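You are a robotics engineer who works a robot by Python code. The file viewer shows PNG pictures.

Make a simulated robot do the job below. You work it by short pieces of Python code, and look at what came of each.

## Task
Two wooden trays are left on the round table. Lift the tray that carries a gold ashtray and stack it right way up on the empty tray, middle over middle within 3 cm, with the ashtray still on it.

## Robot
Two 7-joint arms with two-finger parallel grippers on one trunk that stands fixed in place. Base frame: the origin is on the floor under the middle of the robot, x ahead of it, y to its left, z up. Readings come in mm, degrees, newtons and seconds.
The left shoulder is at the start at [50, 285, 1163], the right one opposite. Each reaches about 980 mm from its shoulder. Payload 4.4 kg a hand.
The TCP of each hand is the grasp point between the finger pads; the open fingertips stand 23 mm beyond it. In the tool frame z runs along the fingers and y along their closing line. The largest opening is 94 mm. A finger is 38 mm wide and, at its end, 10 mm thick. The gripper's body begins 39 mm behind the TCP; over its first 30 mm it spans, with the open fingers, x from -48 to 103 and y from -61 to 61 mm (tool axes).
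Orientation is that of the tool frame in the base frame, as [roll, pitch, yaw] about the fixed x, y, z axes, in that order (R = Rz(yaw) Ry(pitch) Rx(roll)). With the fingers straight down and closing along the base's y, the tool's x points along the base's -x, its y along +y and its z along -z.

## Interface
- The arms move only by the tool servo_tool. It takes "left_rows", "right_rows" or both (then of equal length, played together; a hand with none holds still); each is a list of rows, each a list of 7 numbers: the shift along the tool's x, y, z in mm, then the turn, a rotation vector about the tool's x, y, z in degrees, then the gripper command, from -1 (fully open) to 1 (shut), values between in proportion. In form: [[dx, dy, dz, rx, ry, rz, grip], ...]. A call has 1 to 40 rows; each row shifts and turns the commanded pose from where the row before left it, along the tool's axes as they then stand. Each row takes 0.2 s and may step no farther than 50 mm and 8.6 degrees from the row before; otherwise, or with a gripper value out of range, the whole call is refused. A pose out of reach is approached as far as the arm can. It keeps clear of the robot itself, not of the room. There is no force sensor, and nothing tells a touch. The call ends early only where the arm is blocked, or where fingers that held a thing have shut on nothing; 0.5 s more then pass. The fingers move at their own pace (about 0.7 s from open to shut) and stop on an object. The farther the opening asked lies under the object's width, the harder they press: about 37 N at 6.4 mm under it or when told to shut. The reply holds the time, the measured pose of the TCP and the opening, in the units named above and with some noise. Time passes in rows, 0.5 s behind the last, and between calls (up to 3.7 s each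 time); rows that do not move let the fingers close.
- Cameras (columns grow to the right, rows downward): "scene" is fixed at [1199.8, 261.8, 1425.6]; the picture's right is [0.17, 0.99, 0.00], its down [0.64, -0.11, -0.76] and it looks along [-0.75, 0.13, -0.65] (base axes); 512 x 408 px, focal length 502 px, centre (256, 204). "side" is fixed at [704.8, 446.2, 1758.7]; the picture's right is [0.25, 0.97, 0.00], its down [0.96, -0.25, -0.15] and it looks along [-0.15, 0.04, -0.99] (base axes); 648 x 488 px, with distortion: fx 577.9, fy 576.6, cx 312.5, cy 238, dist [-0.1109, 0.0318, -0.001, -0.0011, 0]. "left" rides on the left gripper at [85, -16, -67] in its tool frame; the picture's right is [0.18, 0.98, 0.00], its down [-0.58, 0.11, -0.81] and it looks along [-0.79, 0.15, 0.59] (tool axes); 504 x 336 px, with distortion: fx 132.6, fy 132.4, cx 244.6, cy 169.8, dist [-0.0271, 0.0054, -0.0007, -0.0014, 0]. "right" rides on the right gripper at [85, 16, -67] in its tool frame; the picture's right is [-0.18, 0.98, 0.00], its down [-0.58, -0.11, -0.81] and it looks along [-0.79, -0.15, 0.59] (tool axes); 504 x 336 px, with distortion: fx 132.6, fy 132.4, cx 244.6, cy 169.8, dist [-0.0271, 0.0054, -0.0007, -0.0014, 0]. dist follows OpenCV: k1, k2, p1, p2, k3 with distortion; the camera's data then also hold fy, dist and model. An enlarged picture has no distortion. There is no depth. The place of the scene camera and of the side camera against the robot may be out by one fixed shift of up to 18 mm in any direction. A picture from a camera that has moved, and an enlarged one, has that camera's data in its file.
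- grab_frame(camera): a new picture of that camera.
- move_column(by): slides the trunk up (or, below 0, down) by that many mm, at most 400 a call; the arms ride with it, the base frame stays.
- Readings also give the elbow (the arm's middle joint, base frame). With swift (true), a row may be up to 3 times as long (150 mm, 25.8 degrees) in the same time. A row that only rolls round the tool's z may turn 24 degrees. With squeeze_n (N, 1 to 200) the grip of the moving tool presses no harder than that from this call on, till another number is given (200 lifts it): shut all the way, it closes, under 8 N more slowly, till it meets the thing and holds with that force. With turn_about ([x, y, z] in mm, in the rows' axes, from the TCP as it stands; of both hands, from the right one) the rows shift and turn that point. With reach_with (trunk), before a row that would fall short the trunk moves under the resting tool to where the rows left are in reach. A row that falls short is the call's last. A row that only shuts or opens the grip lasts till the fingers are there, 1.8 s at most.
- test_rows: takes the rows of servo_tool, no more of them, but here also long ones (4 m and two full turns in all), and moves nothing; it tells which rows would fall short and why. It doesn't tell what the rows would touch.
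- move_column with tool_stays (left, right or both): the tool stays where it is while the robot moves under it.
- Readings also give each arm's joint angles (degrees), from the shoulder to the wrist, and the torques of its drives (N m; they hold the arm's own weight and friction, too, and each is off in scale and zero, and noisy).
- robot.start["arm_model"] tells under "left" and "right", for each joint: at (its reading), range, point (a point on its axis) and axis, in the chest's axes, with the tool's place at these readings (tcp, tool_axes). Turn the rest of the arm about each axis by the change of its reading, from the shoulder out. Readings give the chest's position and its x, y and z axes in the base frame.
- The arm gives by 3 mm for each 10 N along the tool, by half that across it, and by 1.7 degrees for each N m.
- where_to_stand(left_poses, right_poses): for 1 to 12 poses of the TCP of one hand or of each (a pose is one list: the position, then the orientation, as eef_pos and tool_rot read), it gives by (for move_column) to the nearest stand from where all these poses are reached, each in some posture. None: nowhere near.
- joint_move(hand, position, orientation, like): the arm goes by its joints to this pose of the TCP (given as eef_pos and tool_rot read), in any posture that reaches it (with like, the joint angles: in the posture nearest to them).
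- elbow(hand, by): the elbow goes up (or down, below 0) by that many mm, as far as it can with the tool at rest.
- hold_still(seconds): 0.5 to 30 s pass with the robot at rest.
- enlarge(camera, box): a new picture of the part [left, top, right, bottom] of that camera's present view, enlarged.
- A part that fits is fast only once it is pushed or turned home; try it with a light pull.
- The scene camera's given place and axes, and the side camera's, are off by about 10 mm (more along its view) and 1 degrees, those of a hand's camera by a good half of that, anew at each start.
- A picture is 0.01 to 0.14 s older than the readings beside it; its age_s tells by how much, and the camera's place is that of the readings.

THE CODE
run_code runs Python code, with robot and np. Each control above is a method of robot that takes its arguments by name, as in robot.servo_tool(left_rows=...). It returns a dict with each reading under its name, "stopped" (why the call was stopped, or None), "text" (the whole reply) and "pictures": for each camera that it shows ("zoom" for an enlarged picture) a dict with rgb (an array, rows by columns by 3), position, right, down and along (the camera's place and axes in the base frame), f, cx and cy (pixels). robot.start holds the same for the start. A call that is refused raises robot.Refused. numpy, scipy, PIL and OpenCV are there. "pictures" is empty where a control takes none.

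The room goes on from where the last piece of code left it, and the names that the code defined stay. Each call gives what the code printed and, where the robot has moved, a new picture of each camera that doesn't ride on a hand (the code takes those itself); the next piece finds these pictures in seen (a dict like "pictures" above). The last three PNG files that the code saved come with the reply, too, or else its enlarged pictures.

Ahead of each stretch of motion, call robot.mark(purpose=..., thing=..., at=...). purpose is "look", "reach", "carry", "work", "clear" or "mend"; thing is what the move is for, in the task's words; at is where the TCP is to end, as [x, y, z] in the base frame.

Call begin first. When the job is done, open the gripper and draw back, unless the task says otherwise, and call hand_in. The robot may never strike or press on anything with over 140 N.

Request:
begin()

```text
The code runs in /workdir/runs/start0.
t: 0.0
left_eef_pos: [391.6, 406.3, 1067.6]
left_tool_rot: [-180.0, 0.0, 179.9]
left_grip_width: 94.1
left_joint angles: [41.4, 73.9, -24.3, 132.4, 93.2, -111.5, 51.9]
left_joint torques: [11.71, 16.54, 10.59, -0.07, -0.18, -0.06, 0.04]
left_elbow: [142.0, 686.1, 1081.1]
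right_eef_pos: [503.2, 87.3, 1113.3]
right_tool_rot: [180.0, 0.0, 180.0]
right_grip_width: 93.9
right_joint angles: [90.7, 4.6, -75.2, 92.3, -88.7, 104.8, -92.0]
right_joint torques: [26.33, 1.17, 11.57, 0.73, 0.0, -0.7, -0.33]
right_elbow: [468.2, -301.5, 1172.3]
trunk travel left (down, up): [-242.0, 321.0]
chest position: [0.4, 0.1, 1163.7]
chest axes: [[1.0, 0.0, 0.0], [0.0, 1.0, 0.0], [0.0, 0.0, 1.0]]
at 0 s; pictures: scene, side
```

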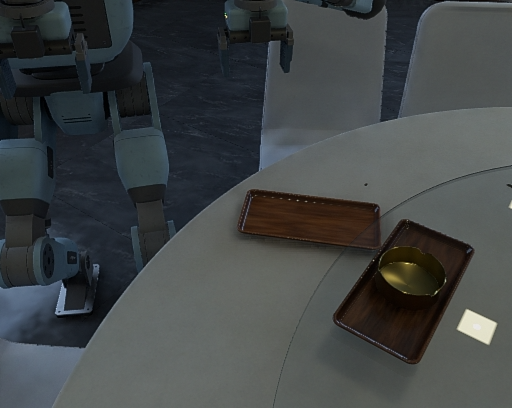

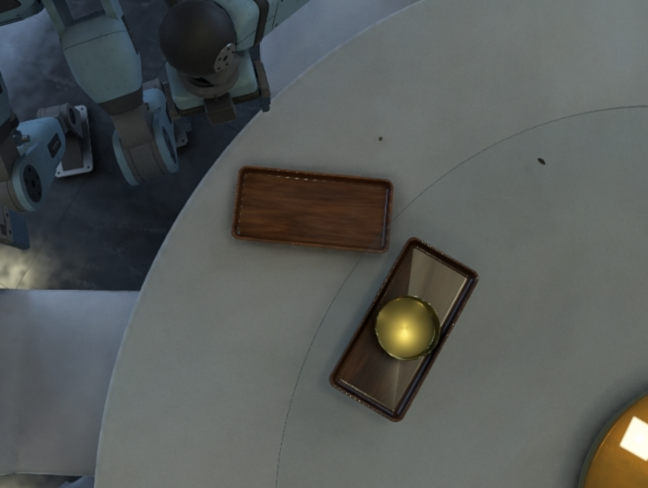

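```python
from PIL import Image
print(robot.start.keys())
for c in ['scene','side']:
    p=robot.start['pictures'][c]
    print(c,{k:v for k,v in p.items() if k!='rgb'})
print(robot.start['arm_model'])
z1=robot.enlarge(camera='scene',box=[320,205,490,375])
z2=robot.enlarge(camera='side',box=[310,225,510,425])
z3=robot.enlarge(camera='scene',box=[225,160,395,280])
for z in (z1,z2,z3):
    print({k:(v if k!='rgb' else v.shape) for k,v in z['pictures']['zoom'].items()})
```

```text
dict_keys(['stopped', 'text', 't', 'left_eef_pos', 'left_tool_rot', 'left_grip_width', 'left_joint angles', 'left_joint torques', 'left_elbow', 'right_eef_pos', 'right_tool_rot', 'right_grip_width', 'right_joint angles', 'right_joint torques', 'right_elbow', 'trunk travel left (down, up)', 'chest position', 'chest axes', 'pictures', 'arm_model'])
scene {'position': array([1199.8,  261.8, 1425.6]), 'right': array([0.1716, 0.9852, 0.    ]), 'down': array([ 0.6401, -0.1115, -0.7602]), 'along': array([-0.7489,  0.1304, -0.6497]), 'f': 502.2, 'cx': 256.0, 'cy': 204.0, 'age_s': 0.028}
side {'position': array([ 704.8,  446.2, 1758.7]), 'right': array([0.2545, 0.9671, 0.    ]), 'down': array([ 0.9556, -0.2515, -0.1537]), 'along': array([-0.1486,  0.0391, -0.9881]), 'f': 577.9, 'cx': 312.5, 'cy': 238.0, 'fy': 576.6, 'dist': array([-0.1109,  0.0318, -0.001 , -0.0011,  0.    ]), 'model': 'radial', 'age_s': 0.018}
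{'left': {'at': [41.42, 73.87, -24.35, 132.35, 93.21, -111.49, 51.86], 'range': [[-66.0, 170.0], [-23.0, 147.0], [-147.0, 147.0], [2.0, 144.0], [-164.0, 164.0], [-115.0, 115.0], [-172.0, 172.0]], 'point': [[50.0, 209.4, 0.0], [50.0, 285.0, 0.0], [73.2, 406.0, -26.2], [146.1, 686.2, -81.4], [235.1, 605.2, -33.4], [391.4, 406.1, 66.2], [391.4, 406.1, 11.2]], 'axis': [[0.0, -1.0, 0.0], [0.7499, 0.0, 0.6616], [-0.1838, -0.9606, 0.2083], [0.2698, -0.2531, -0.9291], [-0.5747, 0.7318, -0.3663], [-0.7865, -0.6176, 0.0], [0.0001, -0.0001, 1.0]], 'slides': [False, False, False, False, False, False, False], 'tcp': [391.4, 406.1, -95.8], 'tool_axes': [[-1.0, 0.0, 0.0001], [0.0, 1.0, 0.0001], [-0.0001, 0.0001, -1.0]]}, 'right': {'at': [90.7, 4.61, -75.22, 92.31, -88.67, 104.8, -92.03], 'range': [[-66.0, 170.0], [-23.0, 147.0], [-147.0, 147.0], [2.0, 144.0], [-164.0, 164.0], [-115.0, 115.0], [-172.0, 172.0]], 'point': [[50.0, -209.4, 0.0], [50.0, -285.0, 0.0], [175.6, -295.1, 1.5], [470.1, -299.5, 10.3], [494.5, -176.6, 43.4], [503.8, 86.2, 112.8], [503.8, 86.2, 57.8]], 'axis': [[0.0, -1.0, 0.0], [0.0123, 0.0, -0.9999], [0.9967, -0.0804, 0.0122], [-0.0324, -0.2543, 0.9666], [0.0343, 0.9662, 0.2553], [-0.9994, 0.0355, 0.0], [0.0, -0.0001, -1.0]], 'slides': [False, False, False, False, False, False, False], 'tcp': [503.8, 86.2, -49.2], 'tool_axes': [[-1.0, 0.0, 0.0], [0.0, 1.0, -0.0001], [0.0, -0.0001, -1.0]]}}
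{'position': array([1199.8,  261.8, 1425.6]), 'right': array([0.1716, 0.9852, 0.    ]), 'down': array([ 0.6401, -0.1115, -0.7602]), 'along': array([-0.7489,  0.1304, -0.6497]), 'f': 1205.3, 'cx': -101.6, 'cy': -2.4, 'age_s': 0.028, 'rgb': (408, 512, 3)}
{'position': array([ 704.8,  446.2, 1758.7]), 'right': array([0.2545, 0.9671, 0.    ]), 'down': array([ 0.9556, -0.2515, -0.1537]), 'along': array([-0.1486,  0.0391, -0.9881]), 'f': 1370.7, 'cx': 86.3, 'cy': 31.0, 'age_s': 0.018, 'rgb': (488, 648, 3)}
{'position': array([1199.8,  261.8, 1425.6]), 'right': array([0.1716, 0.9852, 0.    ]), 'down': array([ 0.6401, -0.1115, -0.7602]), 'along': array([-0.7489,  0.1304, -0.6497]), 'f': 1512.6, 'cx': 93.4, 'cy': 155.8, 'age_s': 0.028, 'rgb': (408, 512, 3)}
at 0 s; pictures: 002_zoom.png, 003_zoom.png, 004_zoom.png
```

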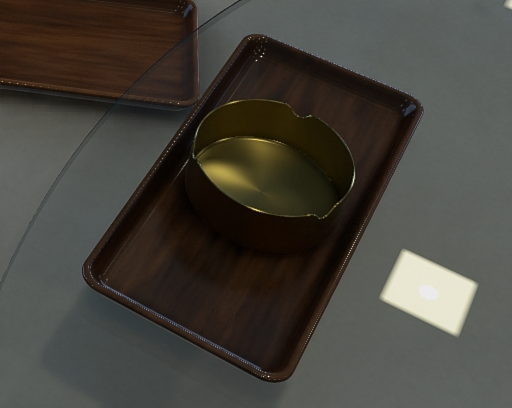

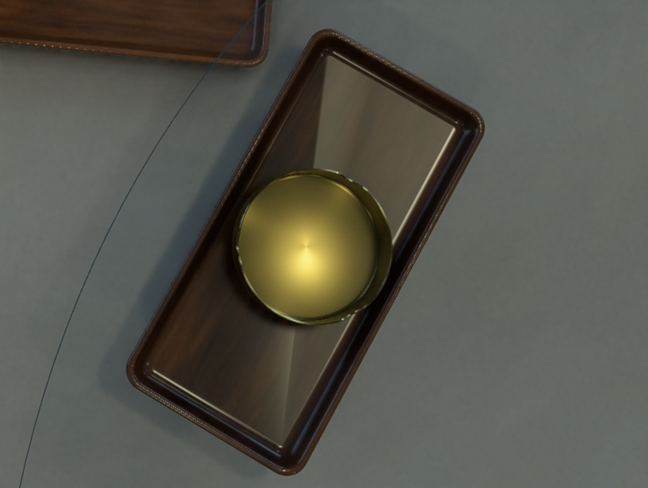

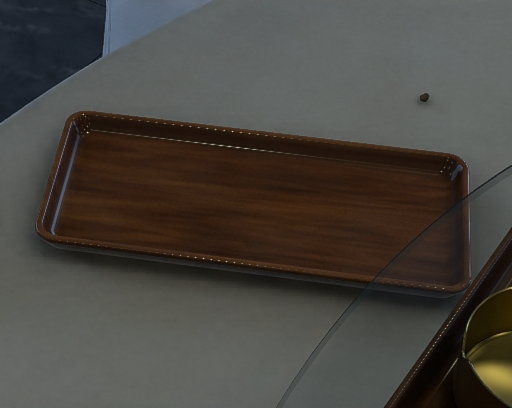

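```python
Z={'sc_L':z1['pictures']['zoom'],'si_L':z2['pictures']['zoom'],'sc_E':z3['pictures']['zoom']}
z4=robot.enlarge(camera='side',box=[220,140,420,290]); Z['si_E']=z4['pictures']['zoom']
Image.fromarray(Z['si_E']['rgb']).resize((1296,976),Image.LANCZOS).save('si_E.png')
gl=robot.grab_frame(camera='left')['pictures']['left']
gr=robot.grab_frame(camera='right')['pictures']['right']
Image.fromarray(gl['rgb']).resize((1512,1008),Image.LANCZOS).save('gl.png')
Image.fromarray(gr['rgb']).resize((1512,1008),Image.LANCZOS).save('gr.png')
for p in (Z['si_E'],gl,gr): print({k:v for k,v in p.items() if k!='rgb'})
```

```text
{'position': array([ 704.8,  446.2, 1758.7]), 'right': array([0.2545, 0.9671, 0.    ]), 'down': array([ 0.9556, -0.2515, -0.1537]), 'along': array([-0.1486,  0.0391, -0.9881]), 'f': 1860.2, 'cx': 299.2, 'cy': 318.4, 'age_s': 0.018}
{'position': array([ 308.2,  392.5, 1134.8]), 'right': array([-1.851e-01,  9.827e-01, -4.000e-04]), 'down': array([0.5822, 0.1099, 0.8056]), 'along': array([ 0.7917,  0.1489, -0.5925]), 'f': 132.6, 'cx': 244.6, 'cy': 169.8, 'fy': 132.4, 'dist': array([-0.0271,  0.0054, -0.0007, -0.0014,  0.    ]), 'model': 'radial', 'age_s': 0.038}
{'position': array([ 419.5,  102.9, 1181.7]), 'right': array([ 1.842e-01,  9.829e-01, -5.000e-04]), 'down': array([ 0.5824, -0.1087,  0.8056]), 'along': array([ 0.7918, -0.1487, -0.5924]), 'f': 132.6, 'cx': 244.6, 'cy': 169.8, 'fy': 132.4, 'dist': array([-0.0271,  0.0054, -0.0007, -0.0014,  0.    ]), 'model': 'radial', 'age_s': 0.012}
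at 0 s; pictures: si_E.png, gl.png, gr.png
```

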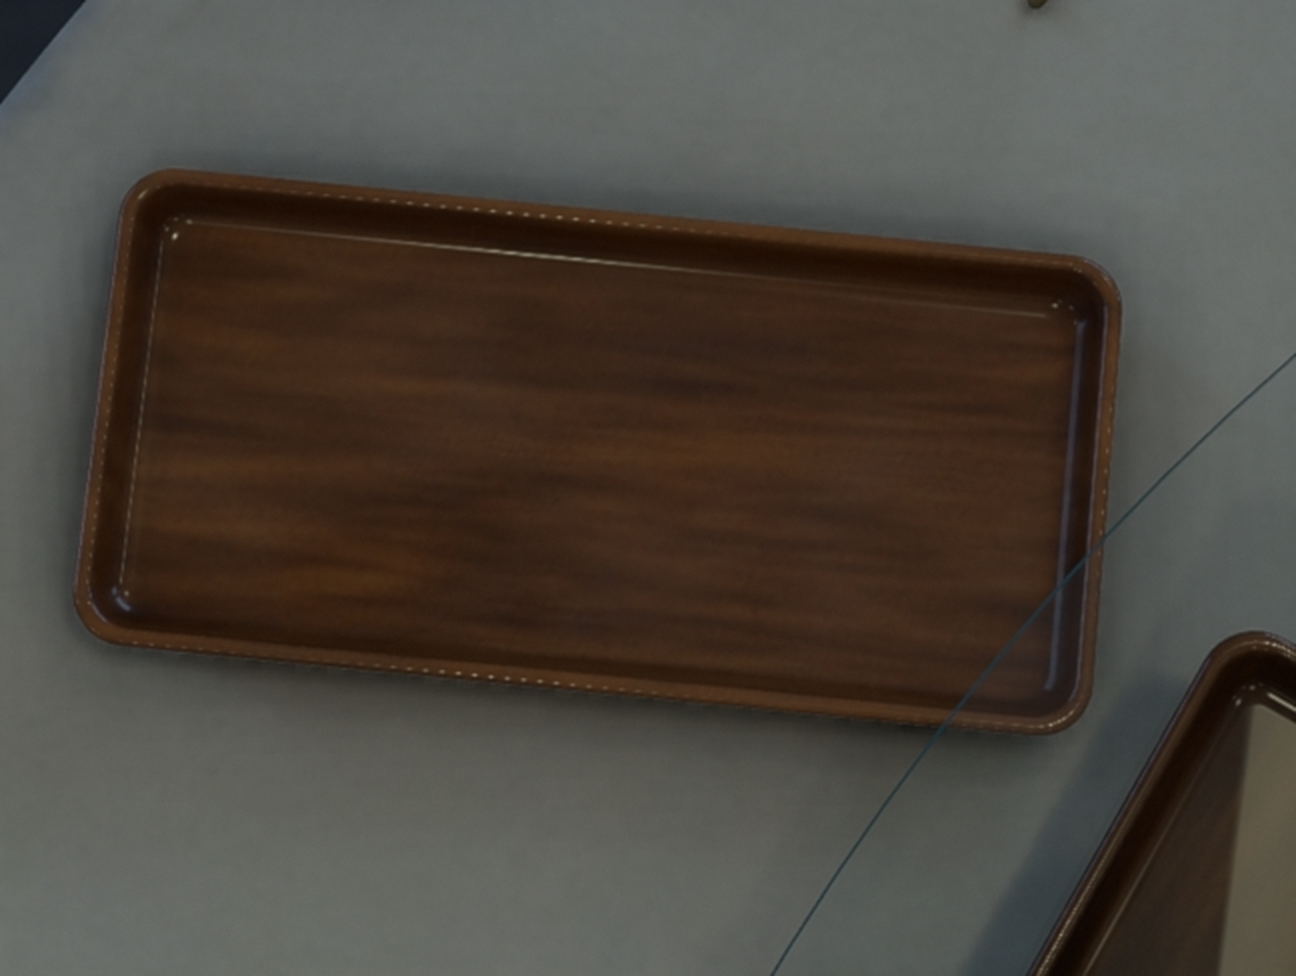

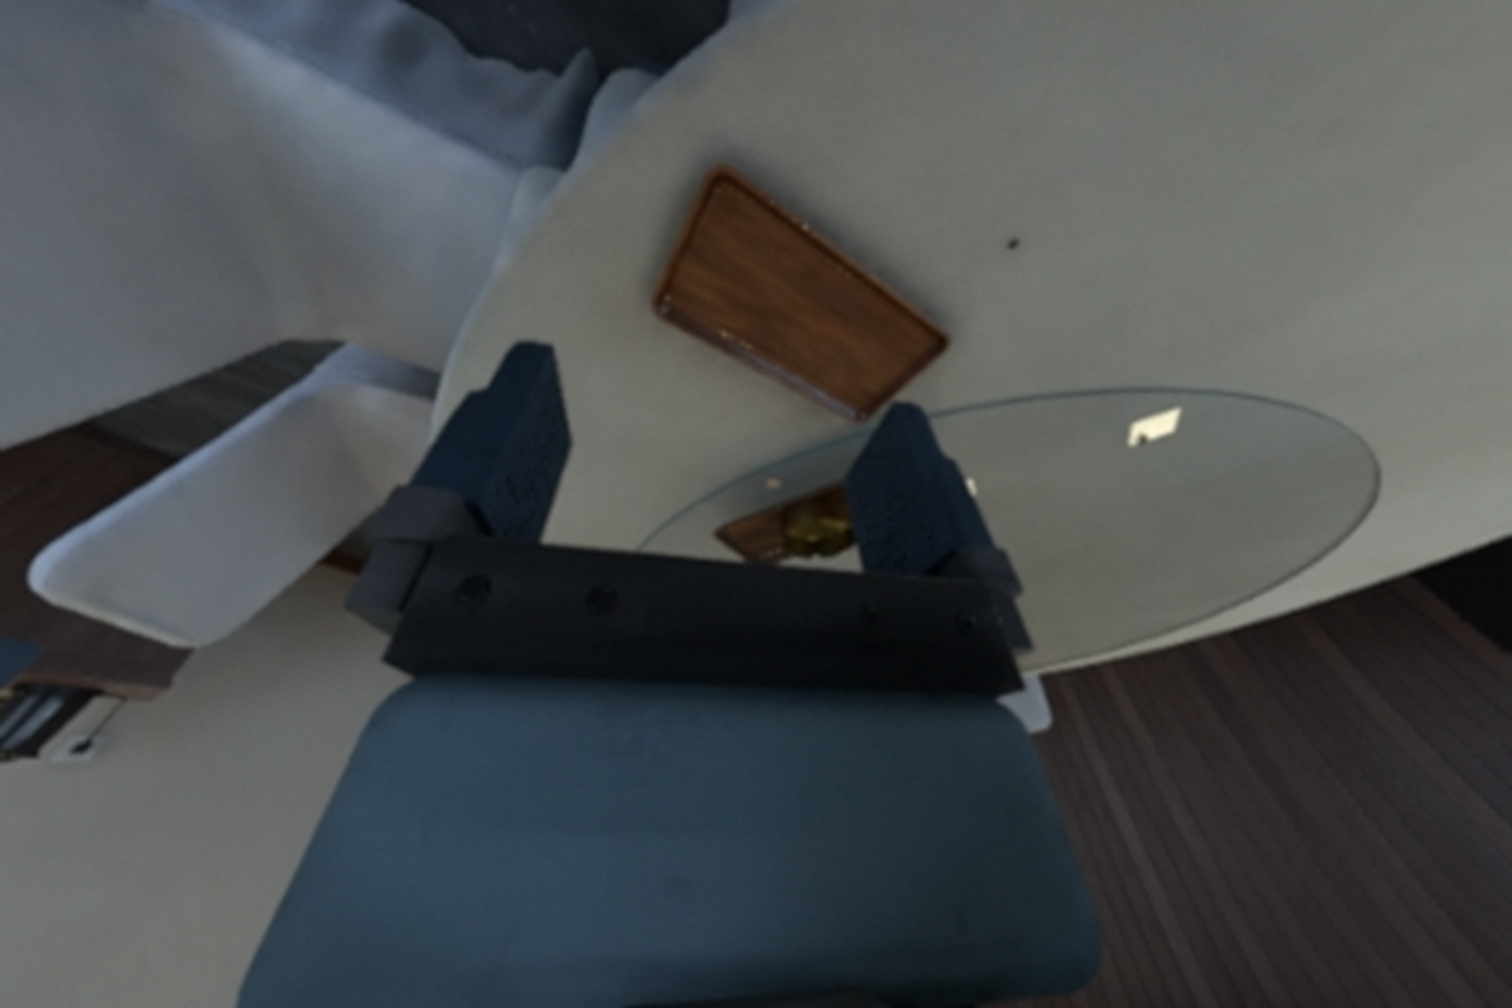

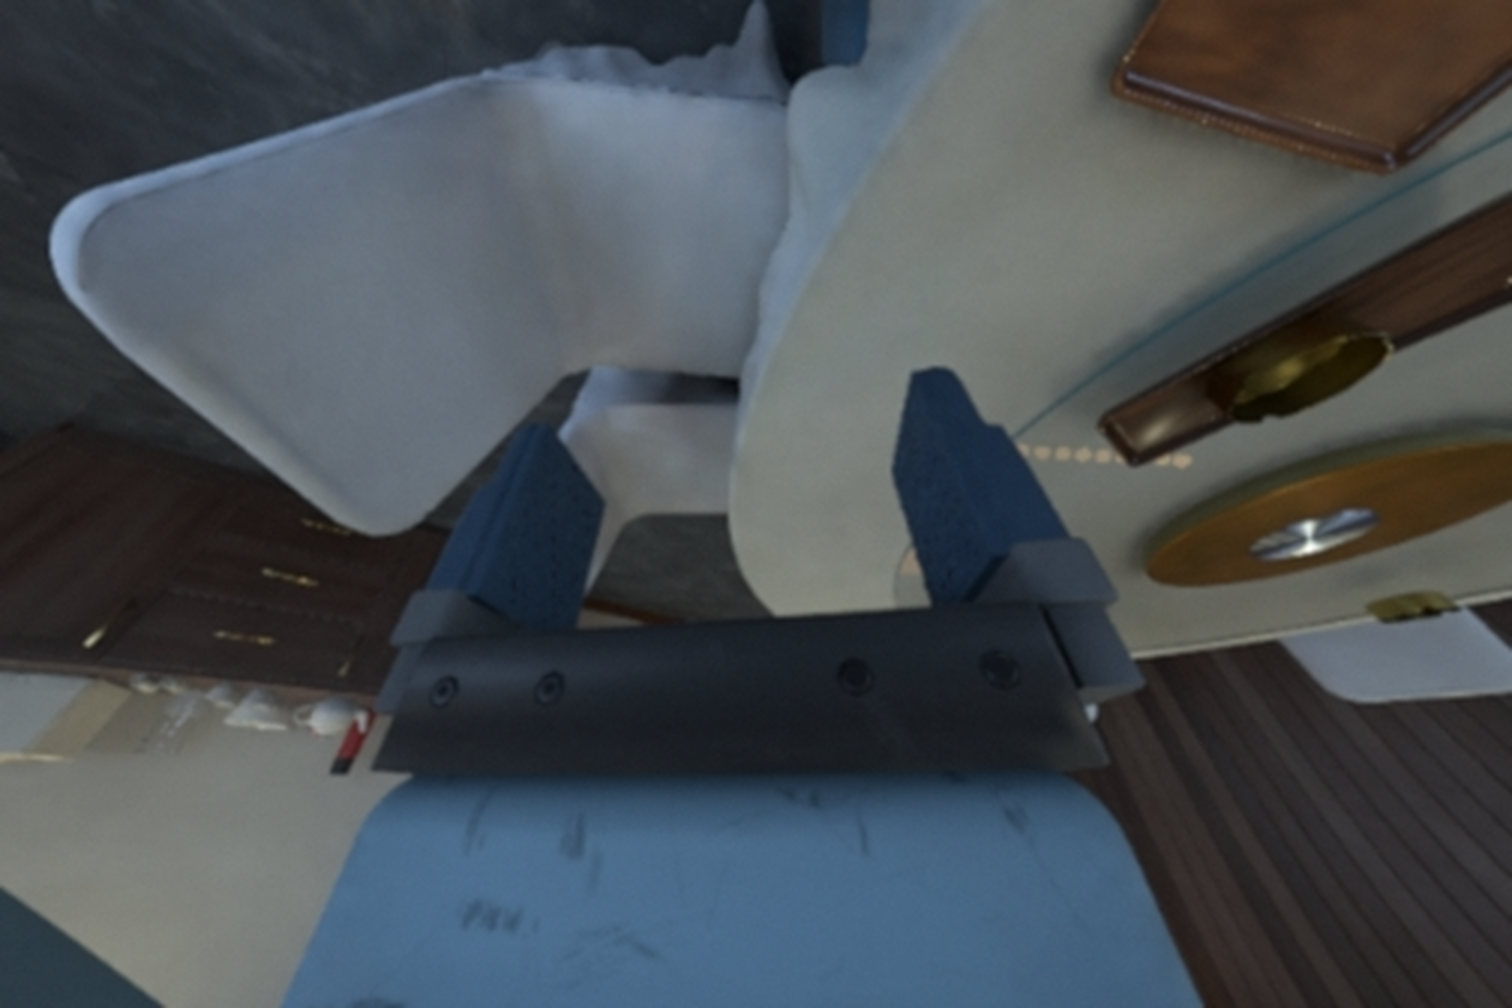

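```python
import cv2
from scipy.spatial.transform import Rotation as Rot
from scipy.optimize import least_squares
def Kd(p):
    K=np.array([[p['f'],0,p['cx']],[0,p.get('fy',p['f']),p['cy']],[0,0,1.]])
    return K,np.array(p.get('dist',np.zeros(5)),float)
def Rc(p):
    R=np.stack([p['right'],p['down'],p['along']],1); u,s,vt=np.linalg.svd(R); return u@vt
def ray(p,uv):
    K,d=Kd(p)
    n=cv2.undistortPointsIter(np.array([[uv]],float),K,d,None,None,(cv2.TERM_CRITERIA_COUNT|cv2.TERM_CRITERIA_EPS,100,1e-9))[0,0]
    v=Rc(p)@np.array([n[0],n[1],1]); return np.array(p['position'],float),v/np.linalg.norm(v)
def proj(p,X):
    X=np.atleast_2d(np.array(X,float)); K,d=Kd(p)
    Xc=(X-p['position'])@Rc(p)
    return cv2.projectPoints(Xc,np.zeros(3),np.zeros(3),K,d)[0][:,0]
def onz(p,uv,z):
    o,v=ray(p,uv); return o+v*(z-o[2])/v[2]
def tri(obs):
    A=np.zeros((3,3));b=np.zeros(3);rs=[ray(p,uv) for p,uv in obs]
    for o,v in rs:
        M=np.eye(3)-np.outer(v,v);A+=M;b+=M@o
    X=np.linalg.solve(A,b)
    return X,[round(float(np.linalg.norm(np.cross(X-o,v))),1) for o,v in rs]
np.set_printoptions(precision=1,suppress=True)
print('loaded')
for a,b in [((252,34),(319,29)),((424,104),(485,117)),((284,380),(297,475)),((83,276),(127,380))]:
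    print(tri([(Z['sc_L'],a),(Z['si_L'],b)]))
print('empty')
for a,b,c in [((71,113),(135/2,181/2),(720/3,165/3)),((464,158),(1110/2,270/2),(950/3,342/3)),((466,291),(1077/2,722/2),(863/3,421/3)),((39,239),(84/2,628/2),(652/3,308/3))]:
    print(tri([(Z['sc_E'],a),(Z['si_E'],b)]), tri([(Z['sc_E'],a),(Z['si_E'],b),(gl,c)]))
sc=robot.start['pictures']['scene']; si=robot.start['pictures']['side']
Image.fromarray(sc['rgb']).resize((1536,1224),Image.LANCZOS).save('sc.png')
Image.fromarray(si['rgb']).resize((1620,1220),Image.LANCZOS).save('si.png')
```

```text
loaded
(array([602.9, 632.7, 833.3]), [4.6, 4.6])
(array([688.6, 724.3, 830.6]), [5.6, 5.6])
(array([879.4, 535.7, 841.1]), [4.9, 4.9])
(array([794.7, 446.1, 842.1]), [3.8, 3.8])
empty
(array([400.5, 390.1, 771.6]), [4.8, 4.8]) (array([392.8, 393. , 762.1]), [7.0, 6.1, 5.6])
(array([491.9, 640.7, 771.5]), [5.6, 5.6]) (array([485.9, 644.8, 763.9]), [6.3, 7.0, 3.9])
(array([609.1, 598.2, 771.1]), [5.4, 5.4]) (array([602.8, 603.7, 760.8]), [7.0, 7.6, 5.6])
(array([517.5, 349. , 769. ]), [3.1, 3.1]) (array([511.1, 349.7, 758.8]), [4.5, 5.4, 3.1])
at 0 s; pictures: sc.png, si.png
```

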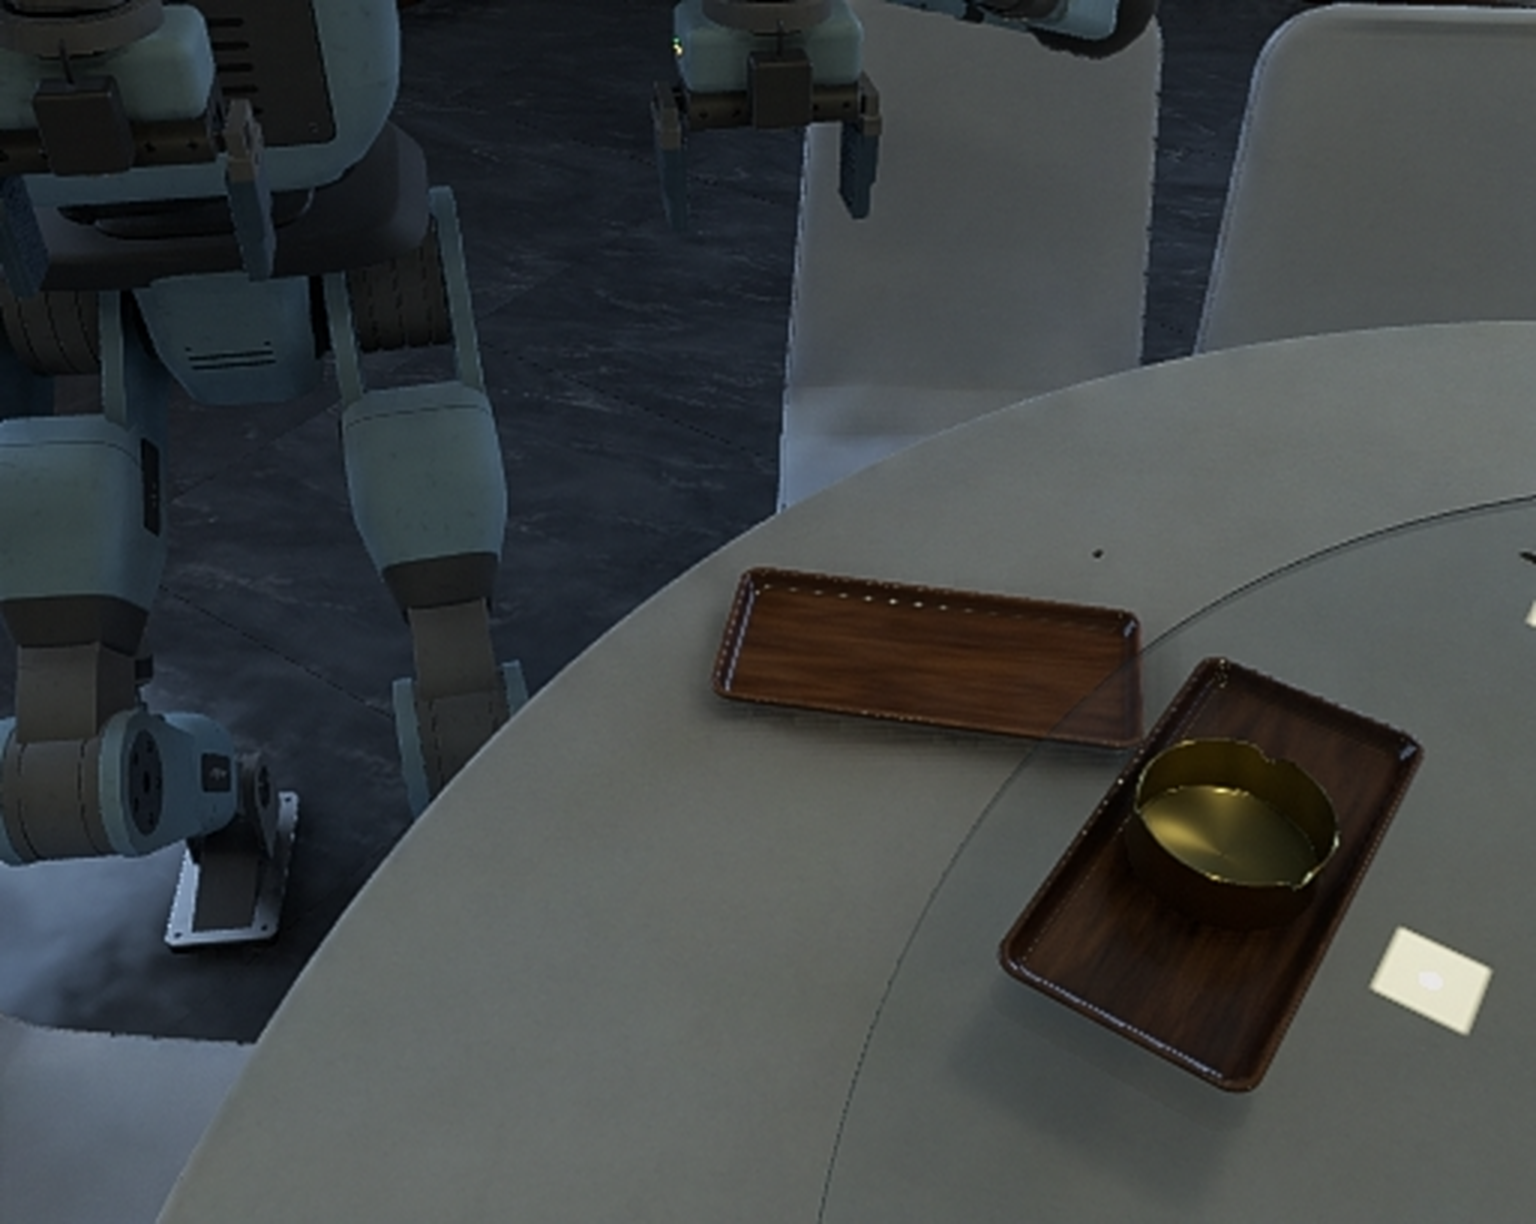

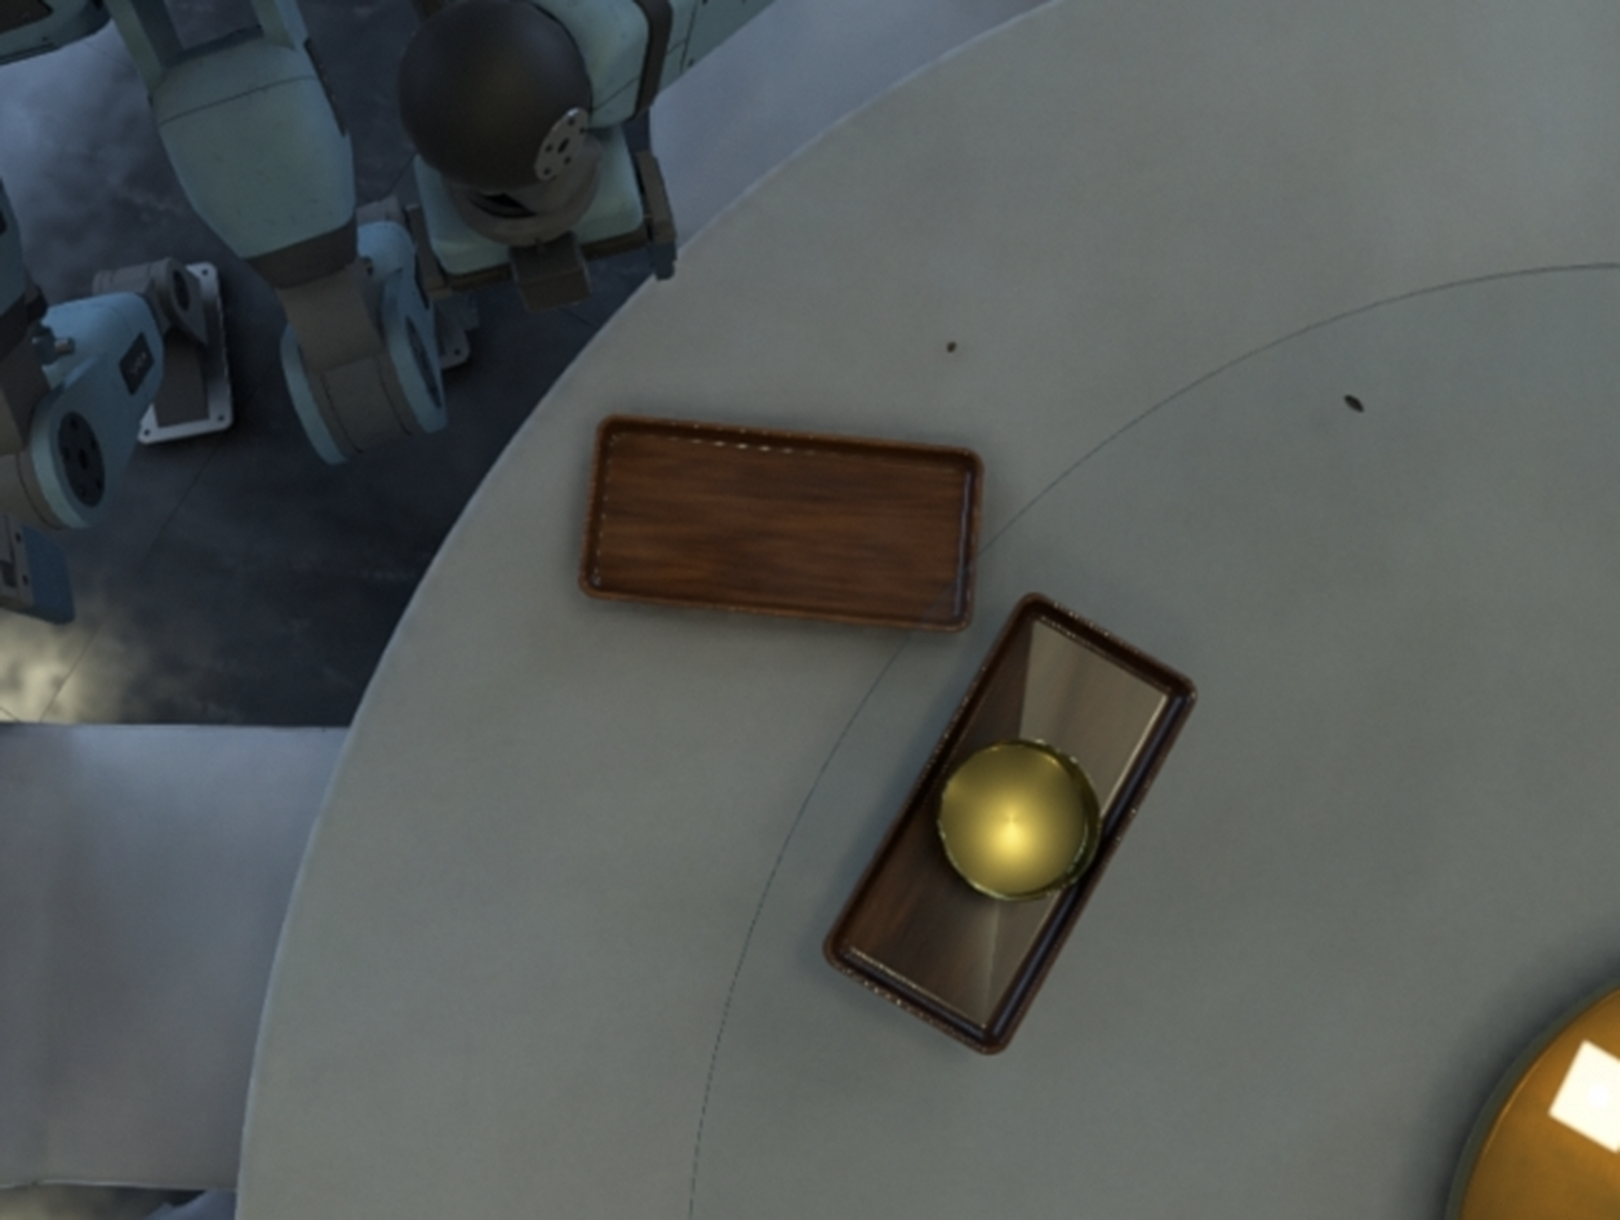

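```python
def zoom(cam,box,name,scale=2,gamma=0.6):
    p=robot.enlarge(camera=cam,box=box)['pictures']['zoom']; Z[name]=p
    show(p,name,scale,gamma); return p
def show(p,name,scale=2,gamma=0.6):
    im=(255*(p['rgb']/255.)**gamma).astype(np.uint8)
    h,w=im.shape[:2]
    Image.fromarray(im).resize((int(w*scale),int(h*scale)),Image.LANCZOS).save(name+'.png')
zoom('scene',[326,290,426,370],'sc_L1',3)
zoom('scene',[390,210,480,282],'sc_L2',3)
zoom('right',[355,50,504,170],'r_L',3);
```

```text
at 0 s; pictures: sc_L1.png, sc_L2.png, r_L.png
```

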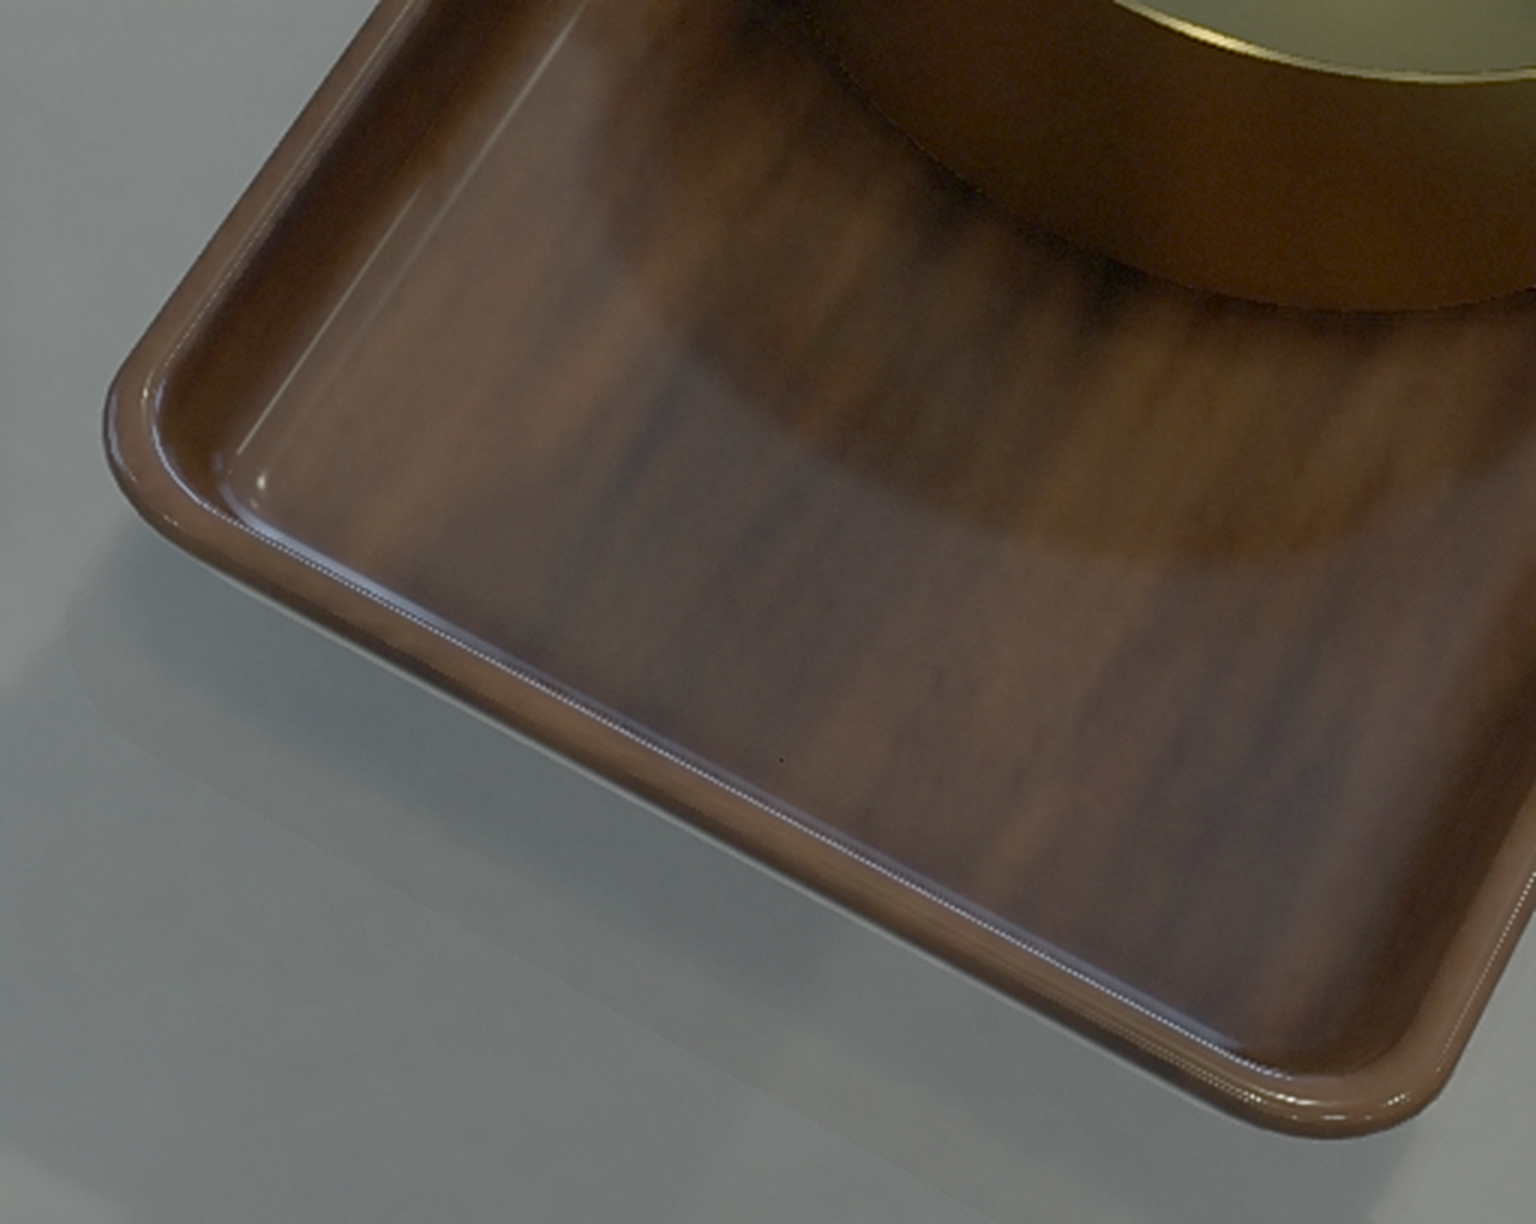

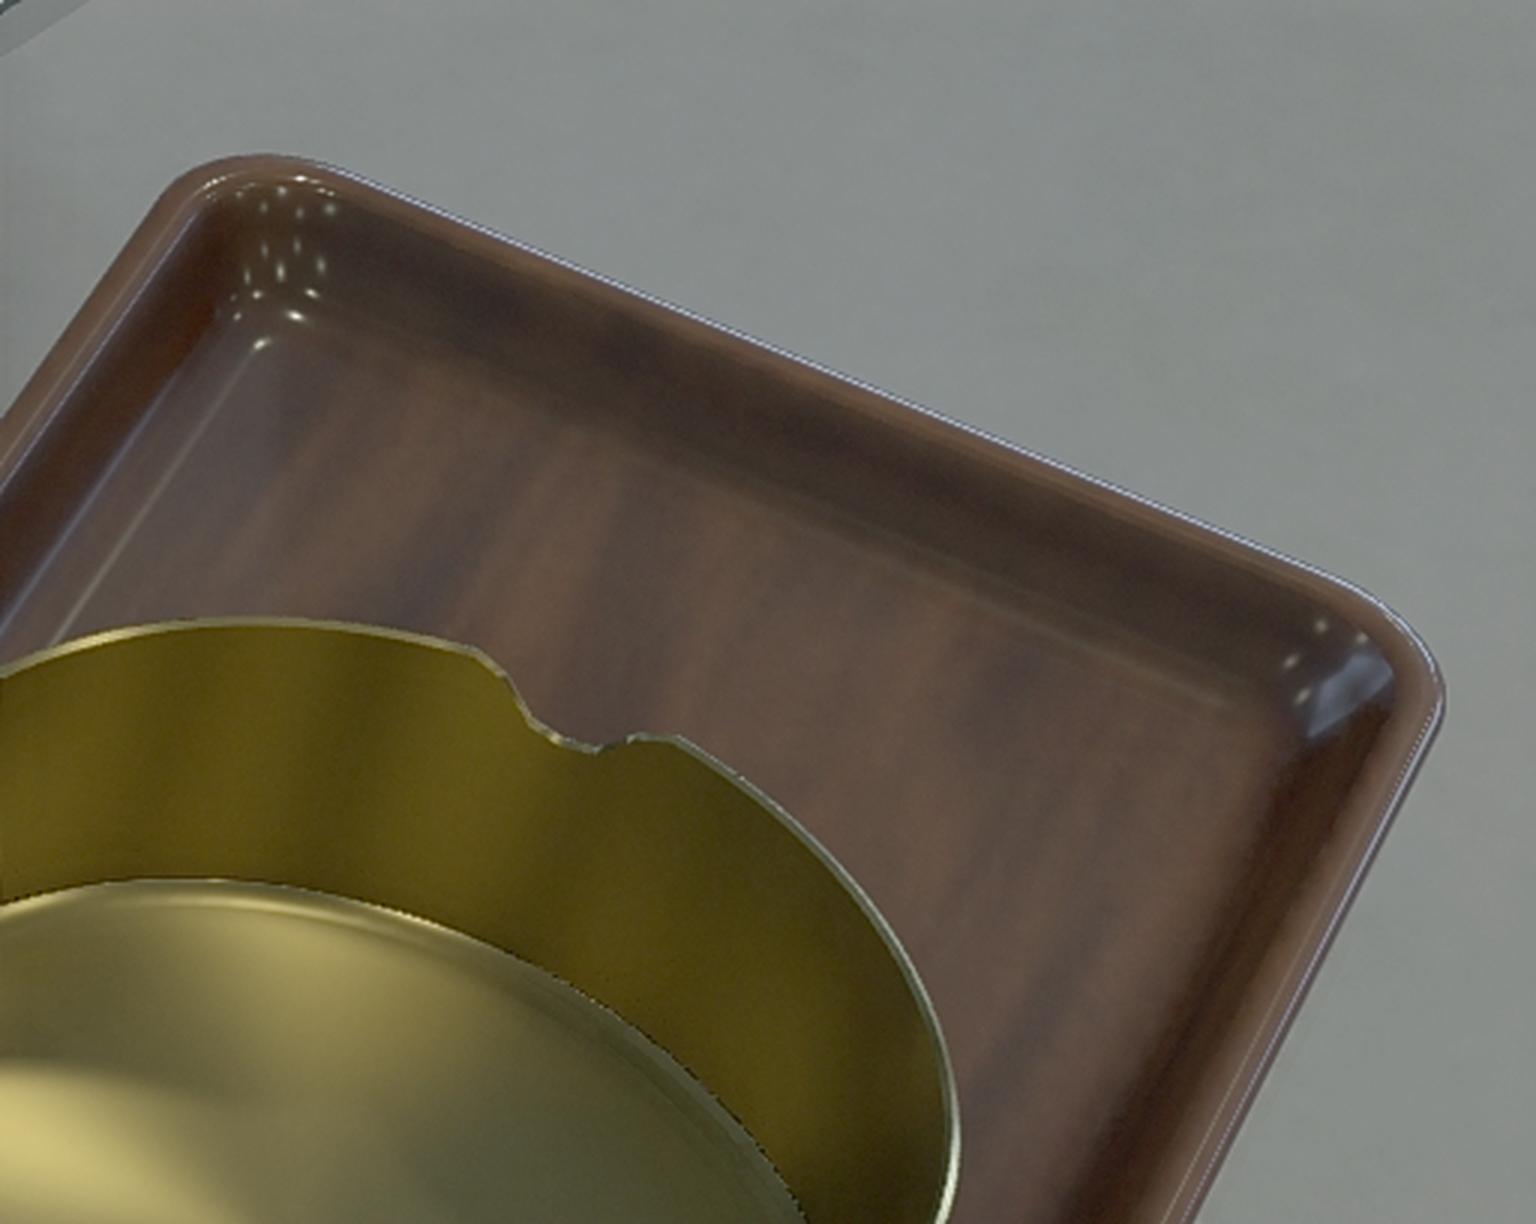

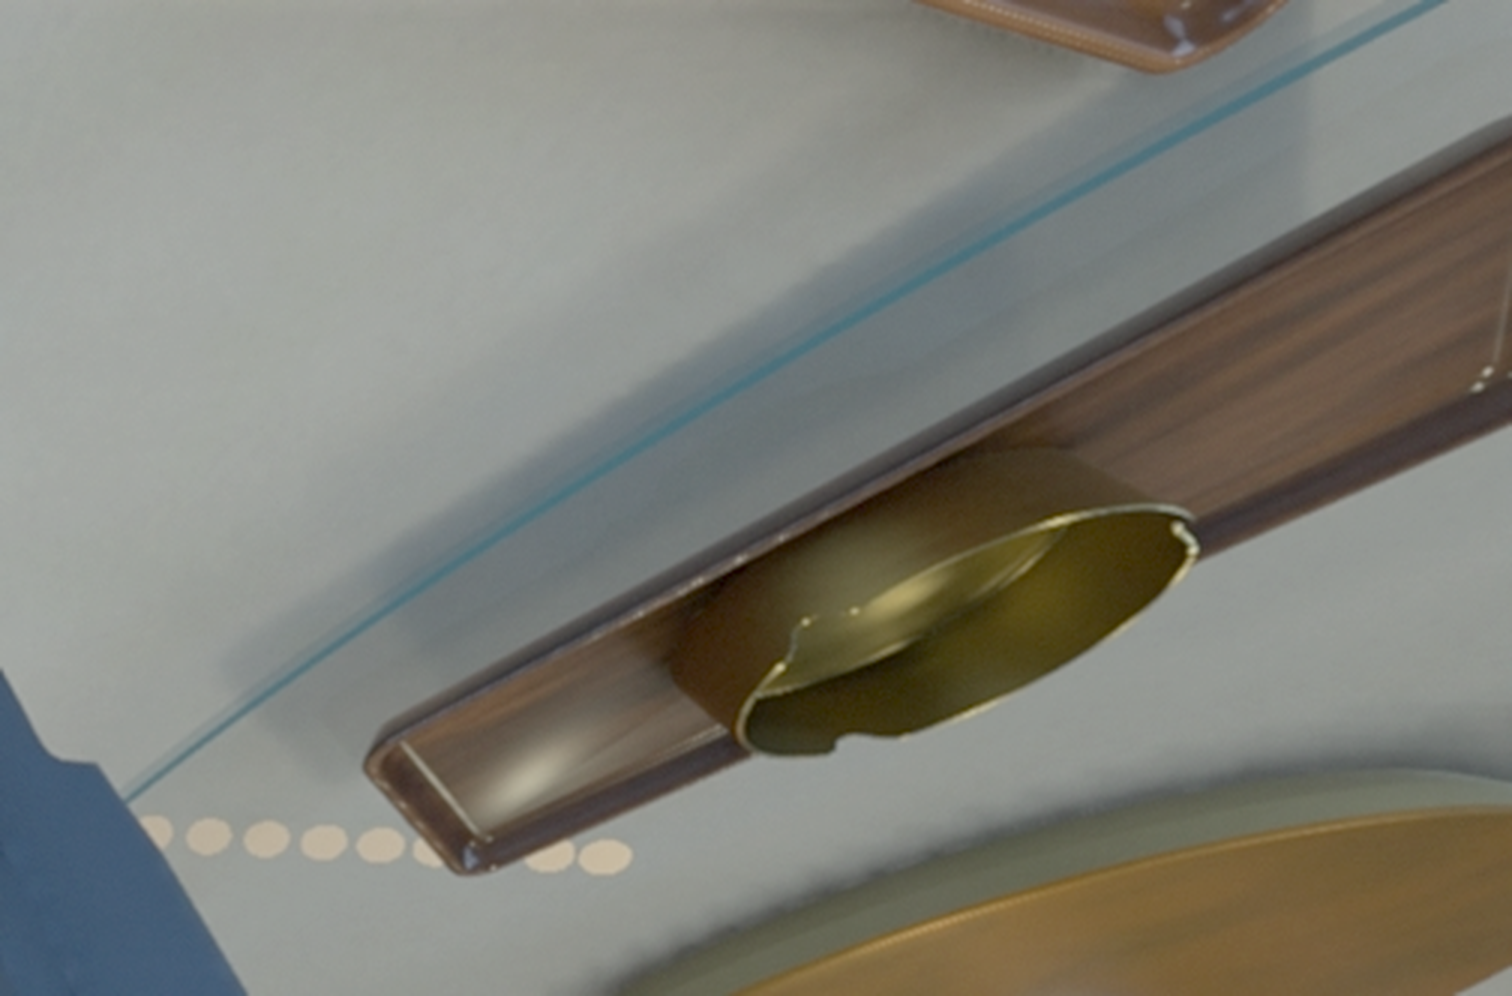

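```python
zoom('left',[205,45,355,145],'l_E',3)
zoom('left',[205,125,325,205],'l_L',3)
zoom('right',[360,0,504,96],'r_E',3);
```

```text
at 0 s; pictures: l_E.png, l_L.png, r_E.png
```

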